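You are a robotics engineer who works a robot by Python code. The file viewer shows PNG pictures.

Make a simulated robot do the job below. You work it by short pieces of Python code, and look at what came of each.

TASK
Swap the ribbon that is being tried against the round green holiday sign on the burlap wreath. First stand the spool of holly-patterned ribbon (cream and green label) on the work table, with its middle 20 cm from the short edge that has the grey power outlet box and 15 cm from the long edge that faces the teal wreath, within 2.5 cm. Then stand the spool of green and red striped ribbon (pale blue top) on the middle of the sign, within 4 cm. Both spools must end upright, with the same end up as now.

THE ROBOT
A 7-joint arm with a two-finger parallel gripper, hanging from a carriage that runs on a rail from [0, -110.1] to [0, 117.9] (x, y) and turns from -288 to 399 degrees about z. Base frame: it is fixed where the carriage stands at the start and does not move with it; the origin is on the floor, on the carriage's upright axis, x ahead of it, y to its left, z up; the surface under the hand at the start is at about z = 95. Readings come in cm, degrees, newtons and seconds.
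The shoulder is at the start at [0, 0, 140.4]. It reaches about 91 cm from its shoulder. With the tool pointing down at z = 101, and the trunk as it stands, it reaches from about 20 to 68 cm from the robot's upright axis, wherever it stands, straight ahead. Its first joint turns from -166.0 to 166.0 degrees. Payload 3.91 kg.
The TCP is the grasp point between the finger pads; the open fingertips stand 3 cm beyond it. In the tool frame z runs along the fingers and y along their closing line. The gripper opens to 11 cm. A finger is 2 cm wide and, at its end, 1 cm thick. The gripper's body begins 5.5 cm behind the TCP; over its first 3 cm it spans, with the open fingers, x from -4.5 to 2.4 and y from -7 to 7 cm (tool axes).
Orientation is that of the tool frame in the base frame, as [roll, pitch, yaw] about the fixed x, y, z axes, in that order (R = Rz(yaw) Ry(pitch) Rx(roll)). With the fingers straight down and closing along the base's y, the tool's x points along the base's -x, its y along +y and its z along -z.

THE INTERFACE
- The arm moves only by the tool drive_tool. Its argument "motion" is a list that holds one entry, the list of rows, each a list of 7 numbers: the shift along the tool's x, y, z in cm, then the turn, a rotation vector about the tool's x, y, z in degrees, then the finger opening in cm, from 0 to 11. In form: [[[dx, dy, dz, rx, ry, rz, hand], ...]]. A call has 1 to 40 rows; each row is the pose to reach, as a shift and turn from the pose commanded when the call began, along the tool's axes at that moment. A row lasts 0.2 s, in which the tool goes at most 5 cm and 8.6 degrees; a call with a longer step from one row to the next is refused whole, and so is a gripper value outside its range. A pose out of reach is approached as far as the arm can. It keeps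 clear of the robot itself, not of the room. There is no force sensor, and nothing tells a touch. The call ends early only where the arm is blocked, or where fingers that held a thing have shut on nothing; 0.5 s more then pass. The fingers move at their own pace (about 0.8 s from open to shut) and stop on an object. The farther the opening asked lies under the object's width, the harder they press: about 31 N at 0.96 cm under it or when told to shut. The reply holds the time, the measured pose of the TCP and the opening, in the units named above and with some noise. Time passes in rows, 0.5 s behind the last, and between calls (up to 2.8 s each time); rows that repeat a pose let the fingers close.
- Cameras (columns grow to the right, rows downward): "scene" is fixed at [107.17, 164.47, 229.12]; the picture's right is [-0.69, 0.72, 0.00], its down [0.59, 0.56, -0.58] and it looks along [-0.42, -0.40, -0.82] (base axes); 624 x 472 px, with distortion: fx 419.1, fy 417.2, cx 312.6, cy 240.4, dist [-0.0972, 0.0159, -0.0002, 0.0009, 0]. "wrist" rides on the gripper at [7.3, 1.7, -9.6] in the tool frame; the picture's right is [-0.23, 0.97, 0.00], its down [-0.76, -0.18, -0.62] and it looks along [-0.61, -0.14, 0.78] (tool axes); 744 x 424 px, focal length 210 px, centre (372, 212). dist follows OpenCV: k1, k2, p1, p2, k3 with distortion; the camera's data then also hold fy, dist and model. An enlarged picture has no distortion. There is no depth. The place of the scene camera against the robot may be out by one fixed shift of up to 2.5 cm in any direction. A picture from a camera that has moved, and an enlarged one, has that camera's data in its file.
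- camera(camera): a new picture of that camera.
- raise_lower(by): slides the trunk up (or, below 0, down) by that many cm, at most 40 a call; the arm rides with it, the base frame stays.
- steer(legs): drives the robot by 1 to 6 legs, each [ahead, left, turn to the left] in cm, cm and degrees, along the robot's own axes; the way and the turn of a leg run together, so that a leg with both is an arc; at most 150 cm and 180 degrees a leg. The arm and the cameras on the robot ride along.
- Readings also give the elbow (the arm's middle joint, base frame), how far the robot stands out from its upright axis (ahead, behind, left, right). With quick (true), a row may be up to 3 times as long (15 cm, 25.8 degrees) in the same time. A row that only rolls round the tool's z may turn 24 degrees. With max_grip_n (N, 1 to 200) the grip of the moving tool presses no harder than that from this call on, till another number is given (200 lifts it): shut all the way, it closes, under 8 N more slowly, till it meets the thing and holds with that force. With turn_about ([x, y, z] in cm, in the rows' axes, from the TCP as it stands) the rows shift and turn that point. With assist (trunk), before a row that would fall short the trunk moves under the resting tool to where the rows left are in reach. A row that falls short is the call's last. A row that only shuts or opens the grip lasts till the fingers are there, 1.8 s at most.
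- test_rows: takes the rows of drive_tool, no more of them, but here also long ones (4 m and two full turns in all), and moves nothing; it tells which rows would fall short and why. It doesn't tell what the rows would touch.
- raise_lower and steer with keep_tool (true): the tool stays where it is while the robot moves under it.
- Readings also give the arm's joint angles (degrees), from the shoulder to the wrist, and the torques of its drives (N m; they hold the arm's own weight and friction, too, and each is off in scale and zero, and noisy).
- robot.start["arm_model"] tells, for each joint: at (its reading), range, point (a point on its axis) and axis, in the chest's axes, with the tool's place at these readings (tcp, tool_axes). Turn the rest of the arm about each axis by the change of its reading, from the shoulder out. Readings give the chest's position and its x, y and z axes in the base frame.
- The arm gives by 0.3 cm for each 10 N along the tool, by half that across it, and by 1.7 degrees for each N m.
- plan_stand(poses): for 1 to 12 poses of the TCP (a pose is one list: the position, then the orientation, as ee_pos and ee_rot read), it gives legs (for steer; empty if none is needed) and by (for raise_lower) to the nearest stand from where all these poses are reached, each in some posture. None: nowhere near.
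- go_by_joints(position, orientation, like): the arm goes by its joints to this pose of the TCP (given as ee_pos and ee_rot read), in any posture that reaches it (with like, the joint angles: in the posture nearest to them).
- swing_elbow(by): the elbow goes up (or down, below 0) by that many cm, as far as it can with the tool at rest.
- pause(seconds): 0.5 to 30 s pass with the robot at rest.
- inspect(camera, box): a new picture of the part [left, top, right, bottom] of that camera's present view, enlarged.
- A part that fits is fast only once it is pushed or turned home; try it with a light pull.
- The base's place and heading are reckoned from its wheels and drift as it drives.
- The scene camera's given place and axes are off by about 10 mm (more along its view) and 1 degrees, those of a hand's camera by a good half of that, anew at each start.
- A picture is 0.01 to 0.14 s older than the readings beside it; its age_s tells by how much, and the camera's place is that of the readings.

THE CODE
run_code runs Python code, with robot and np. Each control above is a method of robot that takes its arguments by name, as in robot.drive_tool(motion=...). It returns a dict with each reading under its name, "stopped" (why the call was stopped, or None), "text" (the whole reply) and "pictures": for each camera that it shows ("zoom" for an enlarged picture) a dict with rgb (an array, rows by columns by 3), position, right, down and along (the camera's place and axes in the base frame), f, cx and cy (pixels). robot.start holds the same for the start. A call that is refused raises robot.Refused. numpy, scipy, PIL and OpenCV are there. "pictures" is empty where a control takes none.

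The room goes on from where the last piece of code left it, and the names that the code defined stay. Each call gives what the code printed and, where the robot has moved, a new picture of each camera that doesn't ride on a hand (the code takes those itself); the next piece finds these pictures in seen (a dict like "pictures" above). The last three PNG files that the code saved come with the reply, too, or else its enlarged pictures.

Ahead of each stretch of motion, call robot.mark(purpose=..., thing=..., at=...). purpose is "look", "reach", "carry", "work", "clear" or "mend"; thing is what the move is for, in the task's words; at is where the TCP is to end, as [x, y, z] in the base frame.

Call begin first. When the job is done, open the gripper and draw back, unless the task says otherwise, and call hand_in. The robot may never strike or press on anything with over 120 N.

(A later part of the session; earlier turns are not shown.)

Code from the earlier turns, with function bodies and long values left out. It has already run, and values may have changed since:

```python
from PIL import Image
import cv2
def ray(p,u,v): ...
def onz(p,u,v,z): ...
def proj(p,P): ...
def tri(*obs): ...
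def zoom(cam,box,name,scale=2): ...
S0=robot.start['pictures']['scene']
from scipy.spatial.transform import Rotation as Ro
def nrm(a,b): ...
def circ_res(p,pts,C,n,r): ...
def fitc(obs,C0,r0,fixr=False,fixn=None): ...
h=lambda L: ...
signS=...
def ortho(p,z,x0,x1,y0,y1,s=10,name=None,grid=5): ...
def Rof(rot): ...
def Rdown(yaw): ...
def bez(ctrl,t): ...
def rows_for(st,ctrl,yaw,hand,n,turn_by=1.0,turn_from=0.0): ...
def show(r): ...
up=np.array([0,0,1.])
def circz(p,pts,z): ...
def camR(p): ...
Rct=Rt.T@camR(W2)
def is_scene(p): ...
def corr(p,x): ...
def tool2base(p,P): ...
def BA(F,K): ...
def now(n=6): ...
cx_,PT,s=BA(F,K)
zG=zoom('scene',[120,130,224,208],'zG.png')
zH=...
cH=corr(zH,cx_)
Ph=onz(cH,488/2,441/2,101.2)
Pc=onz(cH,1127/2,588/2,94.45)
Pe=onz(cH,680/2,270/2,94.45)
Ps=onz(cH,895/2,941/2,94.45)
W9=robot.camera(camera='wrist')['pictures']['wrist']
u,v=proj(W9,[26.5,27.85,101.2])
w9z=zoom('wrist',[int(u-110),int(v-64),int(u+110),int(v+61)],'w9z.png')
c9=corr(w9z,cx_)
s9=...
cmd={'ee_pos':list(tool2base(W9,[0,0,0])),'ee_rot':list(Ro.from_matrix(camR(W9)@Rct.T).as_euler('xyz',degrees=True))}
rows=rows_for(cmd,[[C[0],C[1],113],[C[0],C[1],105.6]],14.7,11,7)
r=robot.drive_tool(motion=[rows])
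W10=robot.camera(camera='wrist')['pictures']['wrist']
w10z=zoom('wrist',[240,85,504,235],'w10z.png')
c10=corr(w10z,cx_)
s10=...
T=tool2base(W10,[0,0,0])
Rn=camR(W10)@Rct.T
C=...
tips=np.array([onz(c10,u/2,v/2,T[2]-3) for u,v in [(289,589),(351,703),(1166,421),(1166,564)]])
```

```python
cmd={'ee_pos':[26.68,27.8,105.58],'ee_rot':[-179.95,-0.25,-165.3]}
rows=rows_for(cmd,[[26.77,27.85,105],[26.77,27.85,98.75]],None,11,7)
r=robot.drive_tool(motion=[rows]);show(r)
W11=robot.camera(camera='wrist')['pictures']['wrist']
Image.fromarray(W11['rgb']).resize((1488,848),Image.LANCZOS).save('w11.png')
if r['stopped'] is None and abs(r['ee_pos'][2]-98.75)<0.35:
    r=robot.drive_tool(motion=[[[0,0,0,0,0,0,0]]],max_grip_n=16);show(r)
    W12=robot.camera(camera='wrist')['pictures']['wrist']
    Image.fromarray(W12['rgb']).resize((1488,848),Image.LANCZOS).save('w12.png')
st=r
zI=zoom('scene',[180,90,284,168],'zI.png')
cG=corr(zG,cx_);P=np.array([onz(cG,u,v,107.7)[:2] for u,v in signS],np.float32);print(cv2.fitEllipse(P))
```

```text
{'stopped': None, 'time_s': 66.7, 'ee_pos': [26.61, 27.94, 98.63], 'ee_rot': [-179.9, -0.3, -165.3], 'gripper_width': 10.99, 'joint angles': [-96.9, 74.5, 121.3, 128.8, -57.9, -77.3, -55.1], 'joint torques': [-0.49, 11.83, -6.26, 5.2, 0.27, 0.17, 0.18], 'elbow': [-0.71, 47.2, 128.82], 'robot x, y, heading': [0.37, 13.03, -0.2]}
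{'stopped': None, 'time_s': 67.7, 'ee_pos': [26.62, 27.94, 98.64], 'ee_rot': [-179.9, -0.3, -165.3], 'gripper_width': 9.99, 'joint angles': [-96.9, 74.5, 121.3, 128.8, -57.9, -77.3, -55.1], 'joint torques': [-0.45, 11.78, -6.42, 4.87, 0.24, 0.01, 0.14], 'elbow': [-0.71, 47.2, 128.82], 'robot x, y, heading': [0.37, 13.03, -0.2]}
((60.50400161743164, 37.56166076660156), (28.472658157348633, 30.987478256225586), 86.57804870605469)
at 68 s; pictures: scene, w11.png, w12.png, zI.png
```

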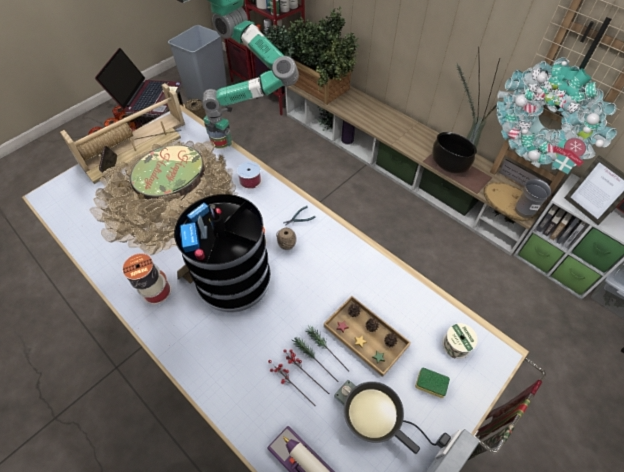

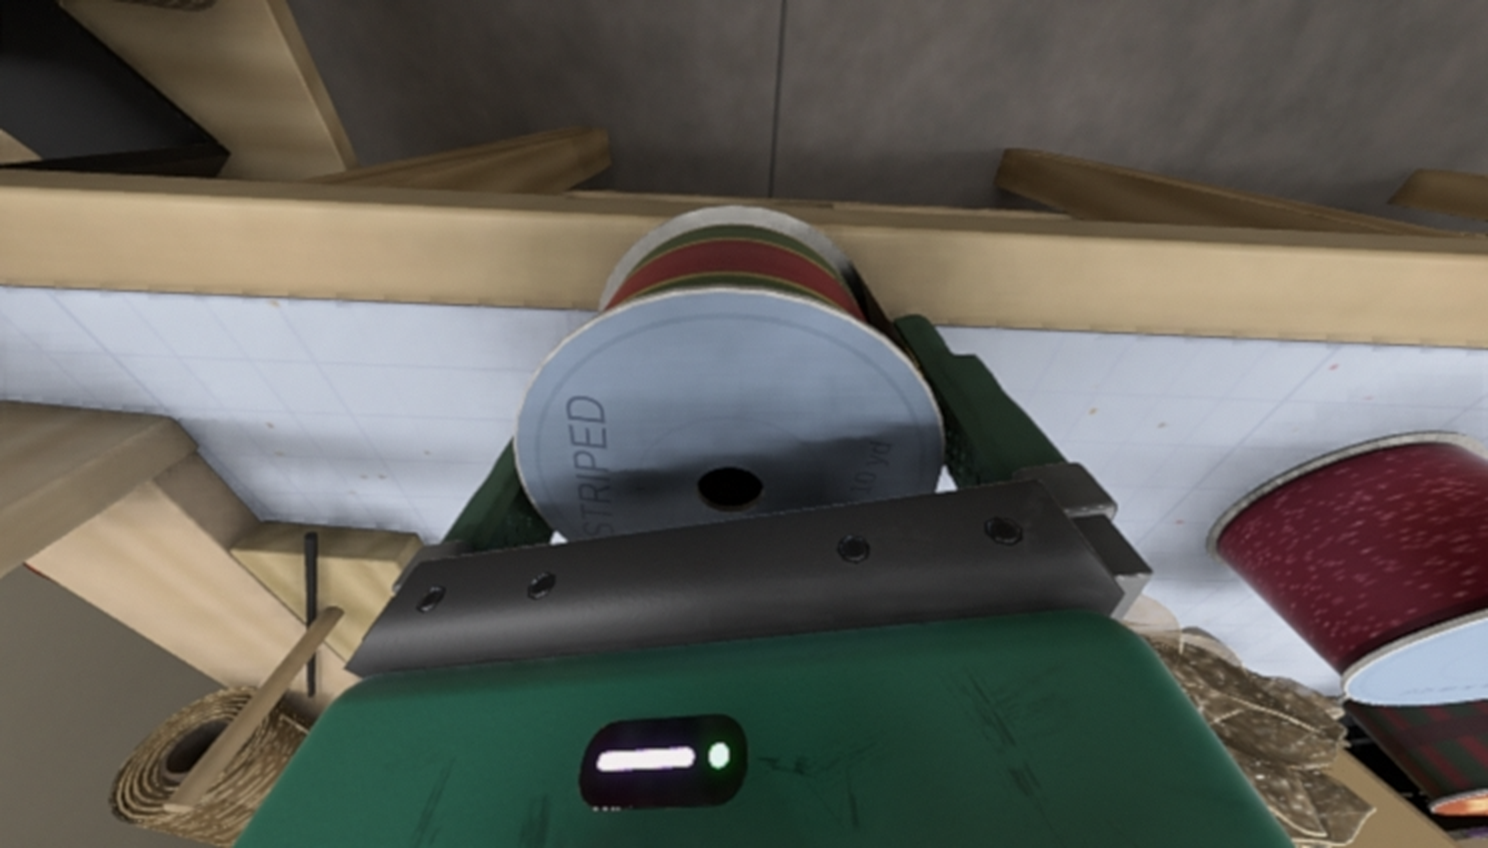

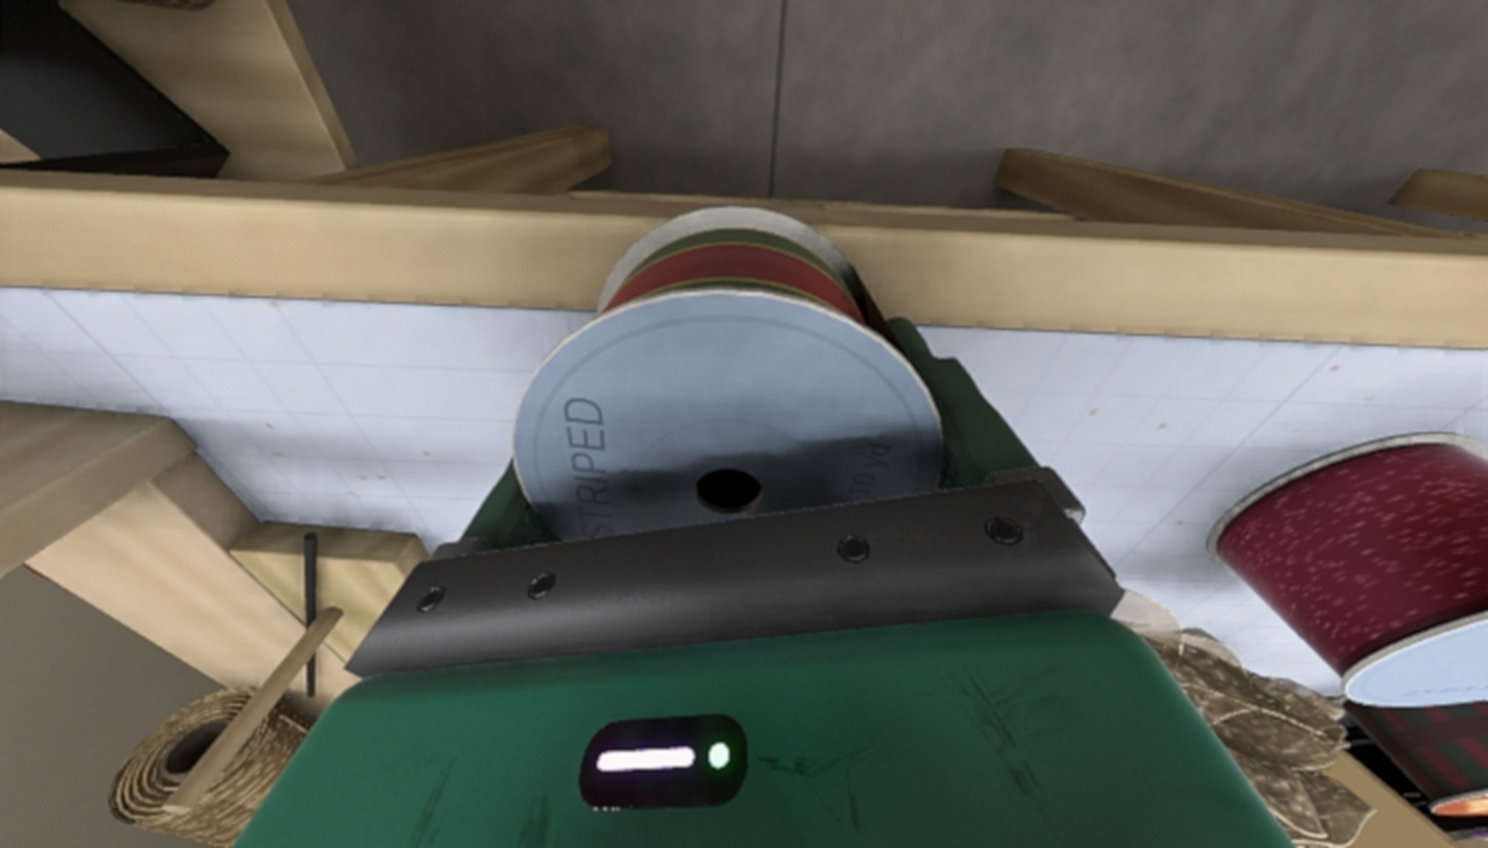

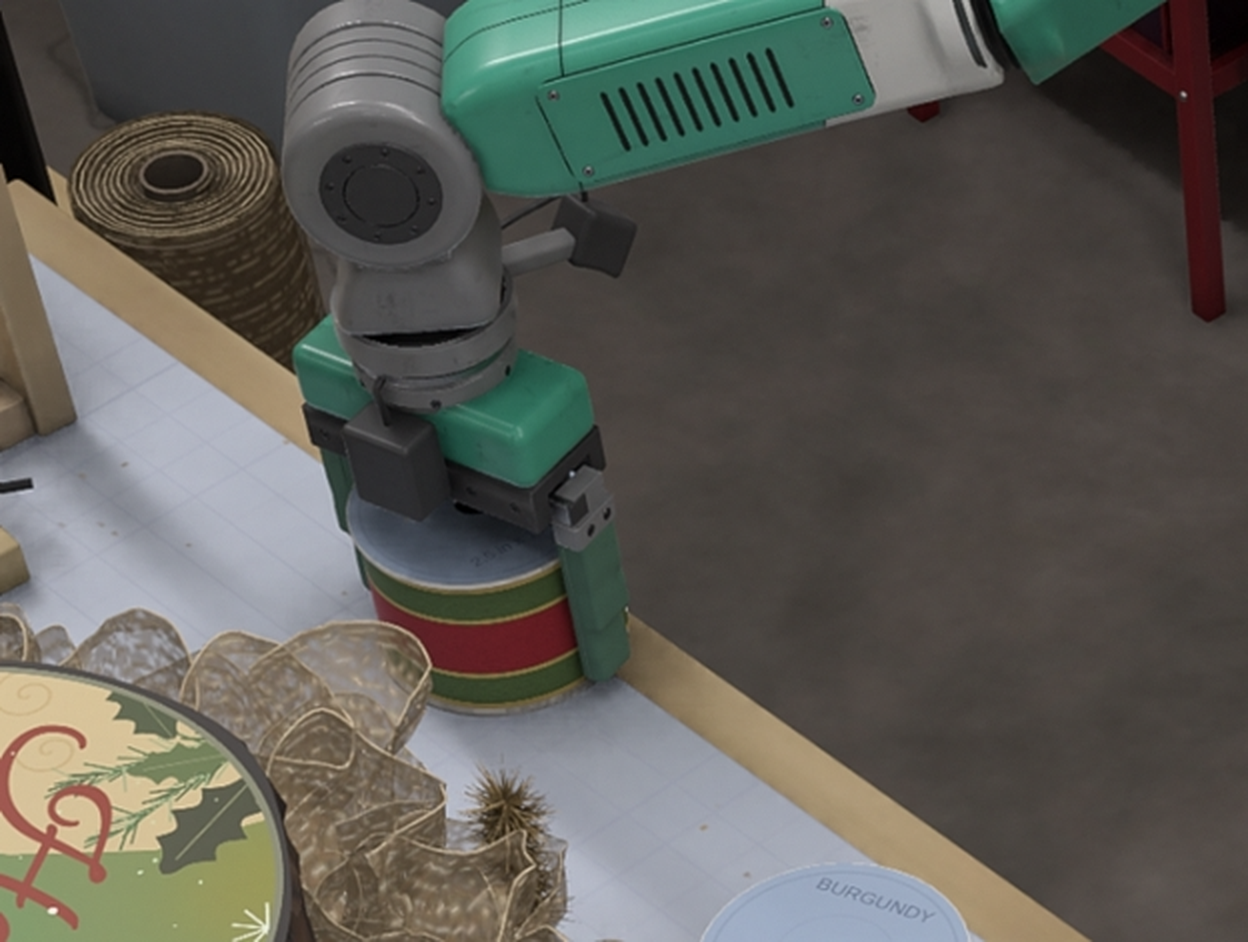

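```python
cmd={'ee_pos':[26.68,27.9,98.68],'ee_rot':[-179.95,-0.25,-165.3]}
ctrl=[[26.68,27.9,112],[26.68,27.9,120],[26.68,27.9,126],[45,33,122],[60.55,37.6,122],[60.55,37.6,118],[60.55,37.6,111.85]]
rows=rows_for(cmd,ctrl,None,0,24)
print(Rof(cmd['ee_rot']).apply(np.array(rows)[:,:3])+cmd['ee_pos'])
t=robot.test_rows(motion=[rows])['text'];print(t)
if 'every row' in t:
    robot.mark(purpose='carry',thing='spool of green and red striped ribbon',at=[60.55,37.6,111.85])
    r=robot.drive_tool(motion=[rows]);show(r);st=r
    W13=robot.camera(camera='wrist')['pictures']['wrist']
    Image.fromarray(W13['rgb']).resize((1488,848),Image.LANCZOS).save('w13.png')
    zJ=zoom('scene',[120,130,224,208],'zJ.png')
```

```text
[[ 26.68  27.9   98.93]
 [ 26.68  27.9   99.67]
 [ 26.68  27.9  100.9 ]
 [ 26.68  27.9  102.59]
 [ 26.69  27.9  104.71]
 [ 26.74  27.92 107.23]
 [ 26.89  27.96 110.09]
 [ 27.34  28.08 113.23]
 [ 28.47  28.4  116.43]
 [ 30.75  29.05 119.12]
 [ 33.97  29.96 120.76]
 [ 37.55  30.97 121.56]
 [ 41.2   32.02 121.81]
 [ 44.79  33.04 121.72]
 [ 48.25  34.04 121.36]
 [ 51.49  34.97 120.78]
 [ 54.44  35.82 119.97]
 [ 56.99  36.56 118.89]
 [ 58.96  37.13 117.45]
 [ 60.09  37.46 115.7 ]
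 [ 60.47  37.58 114.07]
 [ 60.54  37.6  112.84]
 [ 60.55  37.6  112.1 ]
 [ 60.55  37.6  111.85]]
every row is in reach
{'stopped': None, 'time_s': 73.0, 'ee_pos': [60.52, 37.61, 112.05], 'ee_rot': [-180.0, -0.1, -165.4], 'gripper_width': 9.99, 'joint angles': [-49.3, 83.4, 91.6, 54.3, -85.6, -84.9, -20.4], 'joint torques': [-0.76, 21.7, -6.9, 1.9, 0.2, 0.25, 0.23], 'elbow': [26.14, 37.06, 135.78], 'robot x, y, heading': [0.37, 13.03, -0.2]}
at 73 s; pictures: scene, w13.png, zJ.png
```

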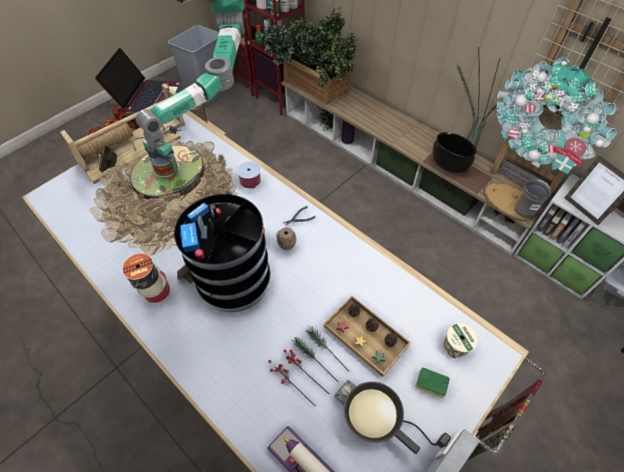

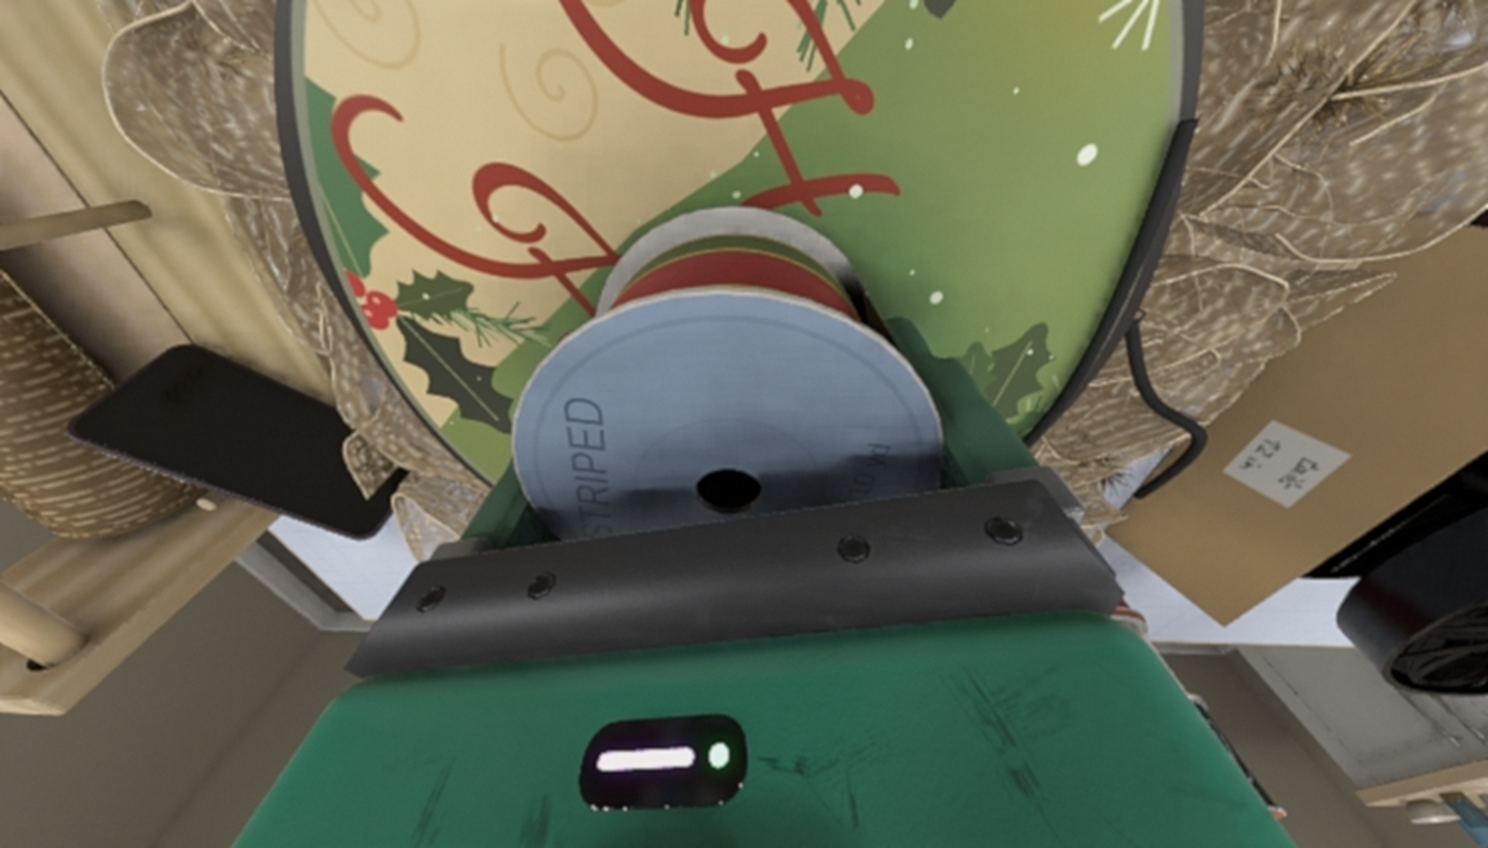

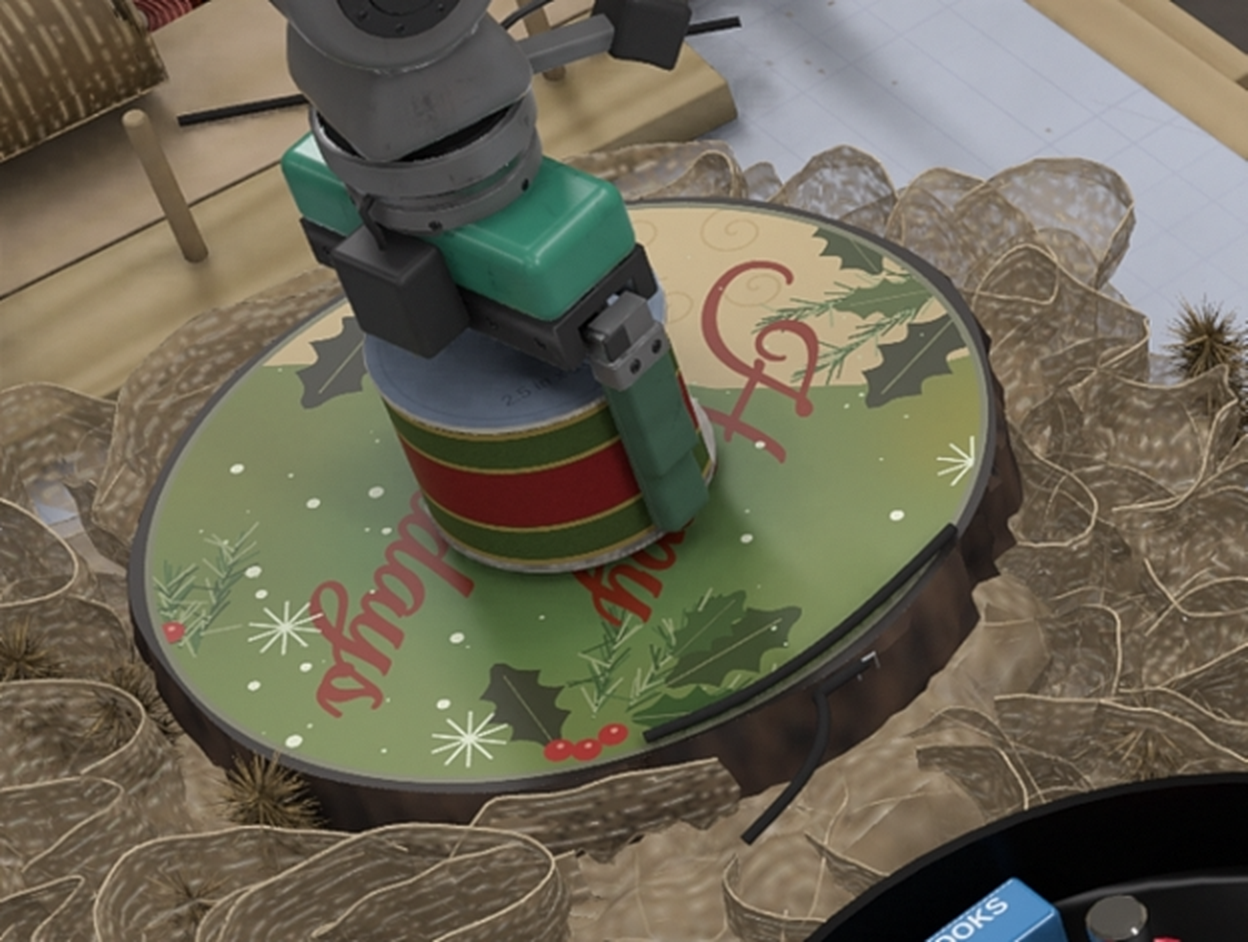

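```python
c13=corr(W13,cx_)
A=np.array([onz(cG,u/2,v/2,107.7)[:2] for u,v in [(760,444),(896,515),(746,538),(578,256),(716,511),(846,406),(440,309)]])
for z in (107.2,107.5,107.8):
    B=np.array([onz(c13,u/2,v/2,z)[:2] for u,v in [(855,191),(1087,154),(936,297),(399,118),(912,272),(909,44),(426,296)]])
    print(z,np.linalg.norm(B-B.mean(0))/np.linalg.norm(A-A.mean(0)),(B-A).mean(0),(B-A).std(0))
print(tool2base(W13,[0,0,0]),tool2base(W12,[0,0,0]))
bot=h([(600,300),(622,257),(670,219),(735,206),(800,221),(845,260)])
for z in (107.5,107.8,108.1): print(z,circz(c13,bot,z))
```

```text
107.2 1.047379031756175 [-0.    0.31] [0.25 0.48]
107.5 1.0260821020720543 [-0.06  0.28] [0.26 0.36]
107.8 1.0047851723879335 [-0.12  0.26] [0.27 0.28]
[ 60.51  37.71 112.08] [26.6  27.86 98.66]
107.5 (array([60.63, 37.59,  5.22]), np.float64(0.017059633091072137))
107.8 (array([60.46, 37.6 ,  5.12]), np.float64(0.01670555050290209))
108.1 (array([60.3 , 37.6 ,  5.01]), np.float64(0.01635146791473084))
at 73 s; pictures: none, as the robot has not moved
```

```python
cmd={'ee_pos':[60.52,37.63,111.95],'ee_rot':[180,-0.15,-165.35]}
ctrl=[[60.52,37.63,121],[60.52,37.63,125],[60.52,37.63,128],[60.52,37.63,131],[48,33,131]]
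rows=[[0,0,0,0,0,0,11]]+rows_for(cmd,ctrl,None,11,11)
print(np.array(rows)[:,:3])
robot.mark(purpose='clear',thing='spool of green and red striped ribbon',at=[48,33,131])
r=robot.drive_tool(motion=[rows]);show(r);st=r
zK=zoom('scene',[120,130,224,208],'zK.png')
zL=zoom('scene',[410,290,540,388],'zL.png')
S1=robot.camera(camera='scene')['pictures']['scene']
d=np.abs(cv2.GaussianBlur(S1['rgb'],(3,3),0).astype(int)-cv2.GaussianBlur(S0['rgb'],(3,3),0)).max(2)
Image.fromarray(np.clip(d*4,0,255).astype(np.uint8)).resize((1248,944)).save('diff.png')
```

```text
[[  0.     0.     0.  ]
 [  0.    -0.    -0.59]
 [  0.01  -0.    -2.31]
 [  0.01  -0.    -5.02]
 [  0.03  -0.    -8.5 ]
 [  0.19  -0.02 -12.47]
 [  1.53  -0.15 -16.31]
 [  4.94  -0.48 -18.21]
 [  8.35  -0.82 -18.81]
 [ 11.04  -1.09 -18.98]
 [ 12.75  -1.26 -19.01]
 [ 13.33  -1.31 -19.02]]
{'stopped': None, 'time_s': 76.0, 'ee_pos': [47.88, 32.89, 130.98], 'ee_rot': [-180.0, 0.0, -165.4], 'gripper_width': 11.0, 'joint angles': [-69.8, 98.3, 80.6, 94.3, -99.1, -98.6, -41.1], 'joint torques': [-0.14, 16.68, -8.52, 0.03, 0.01, 0.07, 0.28], 'elbow': [15.85, 44.77, 145.9], 'robot x, y, heading': [0.36, 13.03, -0.2]}
at 76 s; pictures: scene, zK.png, zL.png, diff.png
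```

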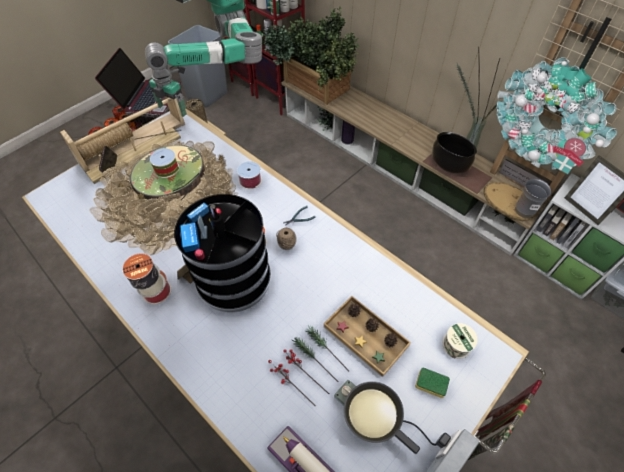

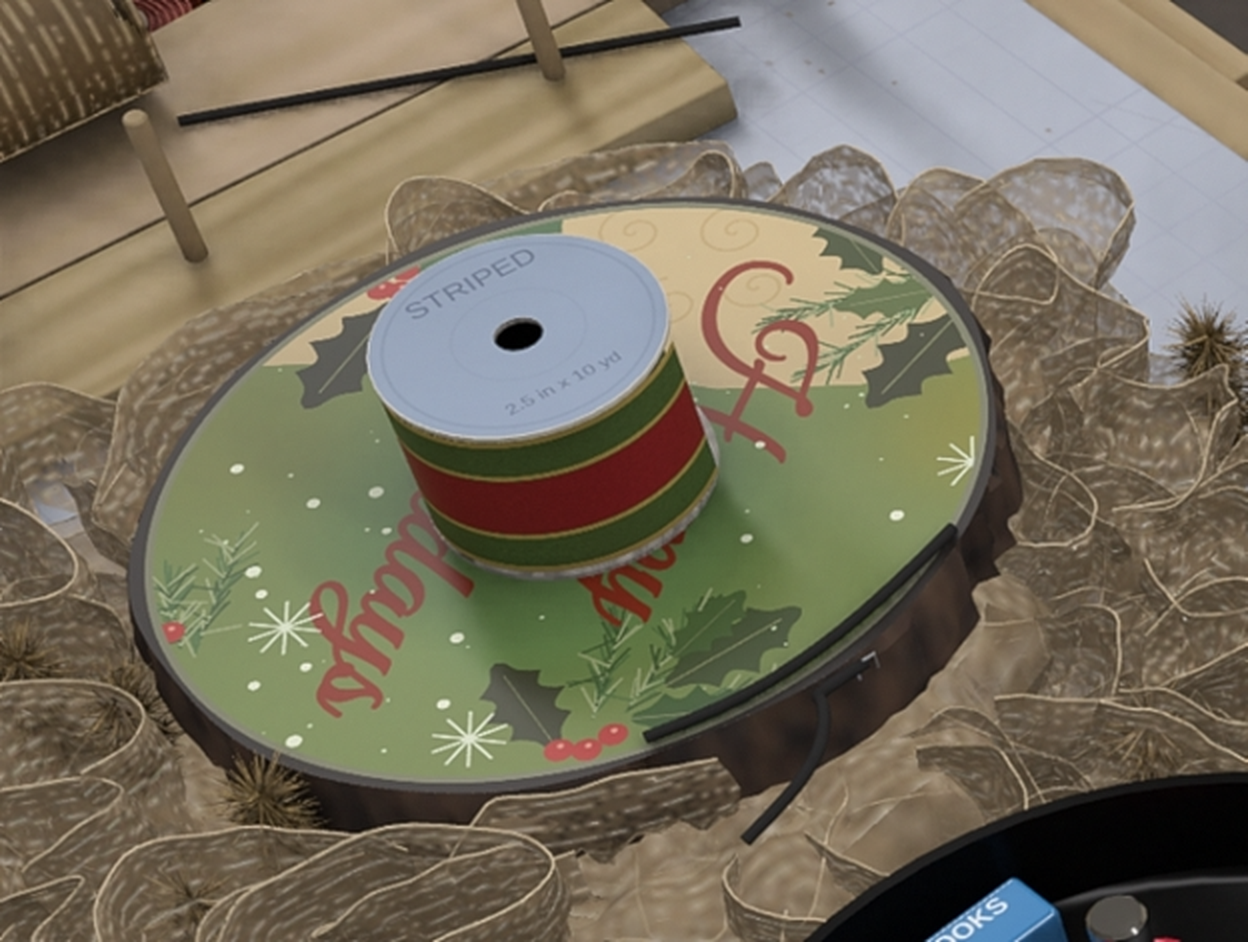

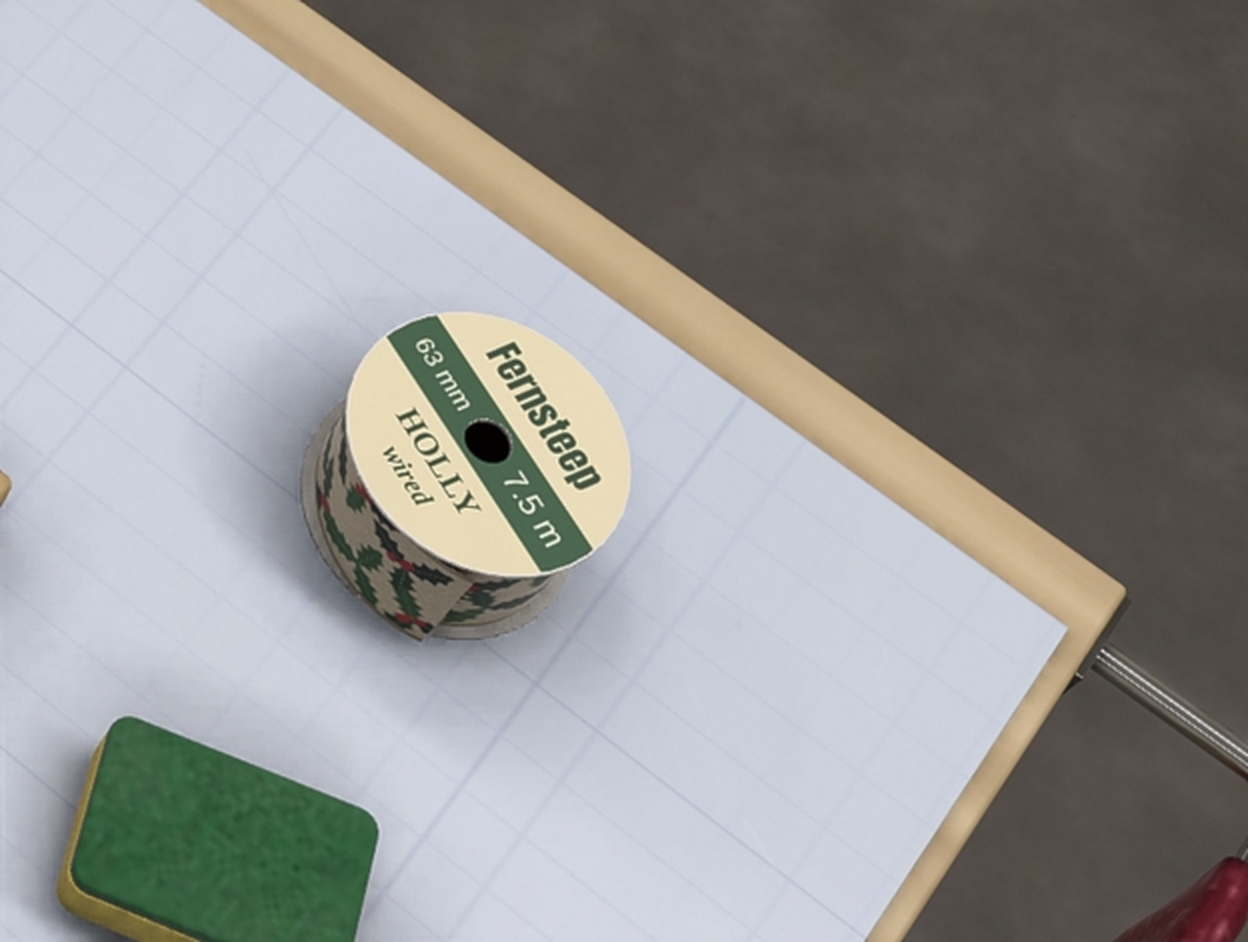

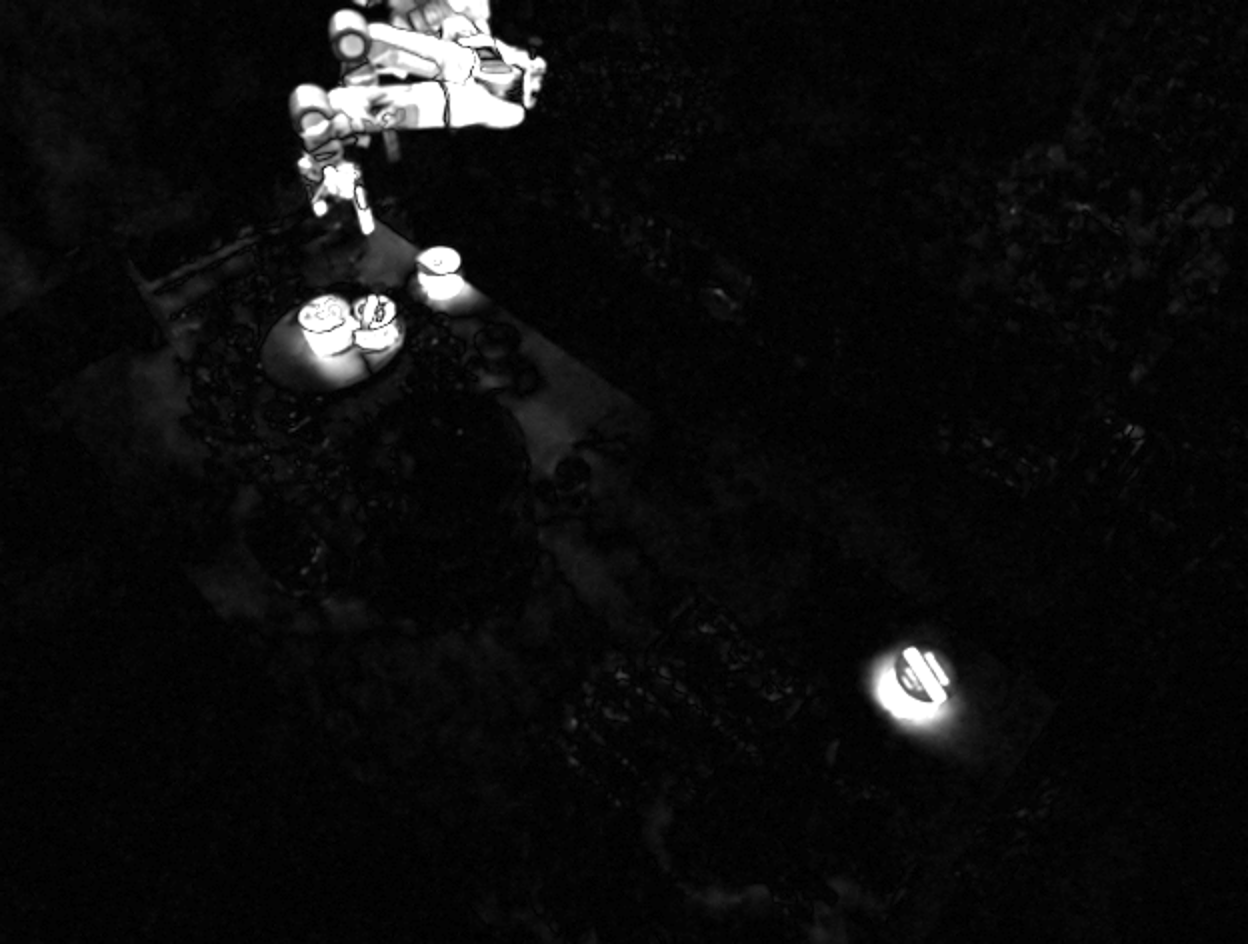

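```python
Q=onz(corr(zK,cx_),519/2,334/2,107.7+6.7);print(Q,np.linalg.norm(Q[:2]-[60.5,37.56]))
print('settle px per cm',2*(proj(corr(zK,cx_),[60.5,37.6,107])-proj(corr(zK,cx_),[60.5,37.6,108])))
```

```text
[ 60.23  37.32 114.4 ] 0.36154201587296725
settle px per cm [ 8.06 20.08]
at 76 s; pictures: none, as the robot has not moved
```

Request:
hand_in()

```text
Handed in.
```

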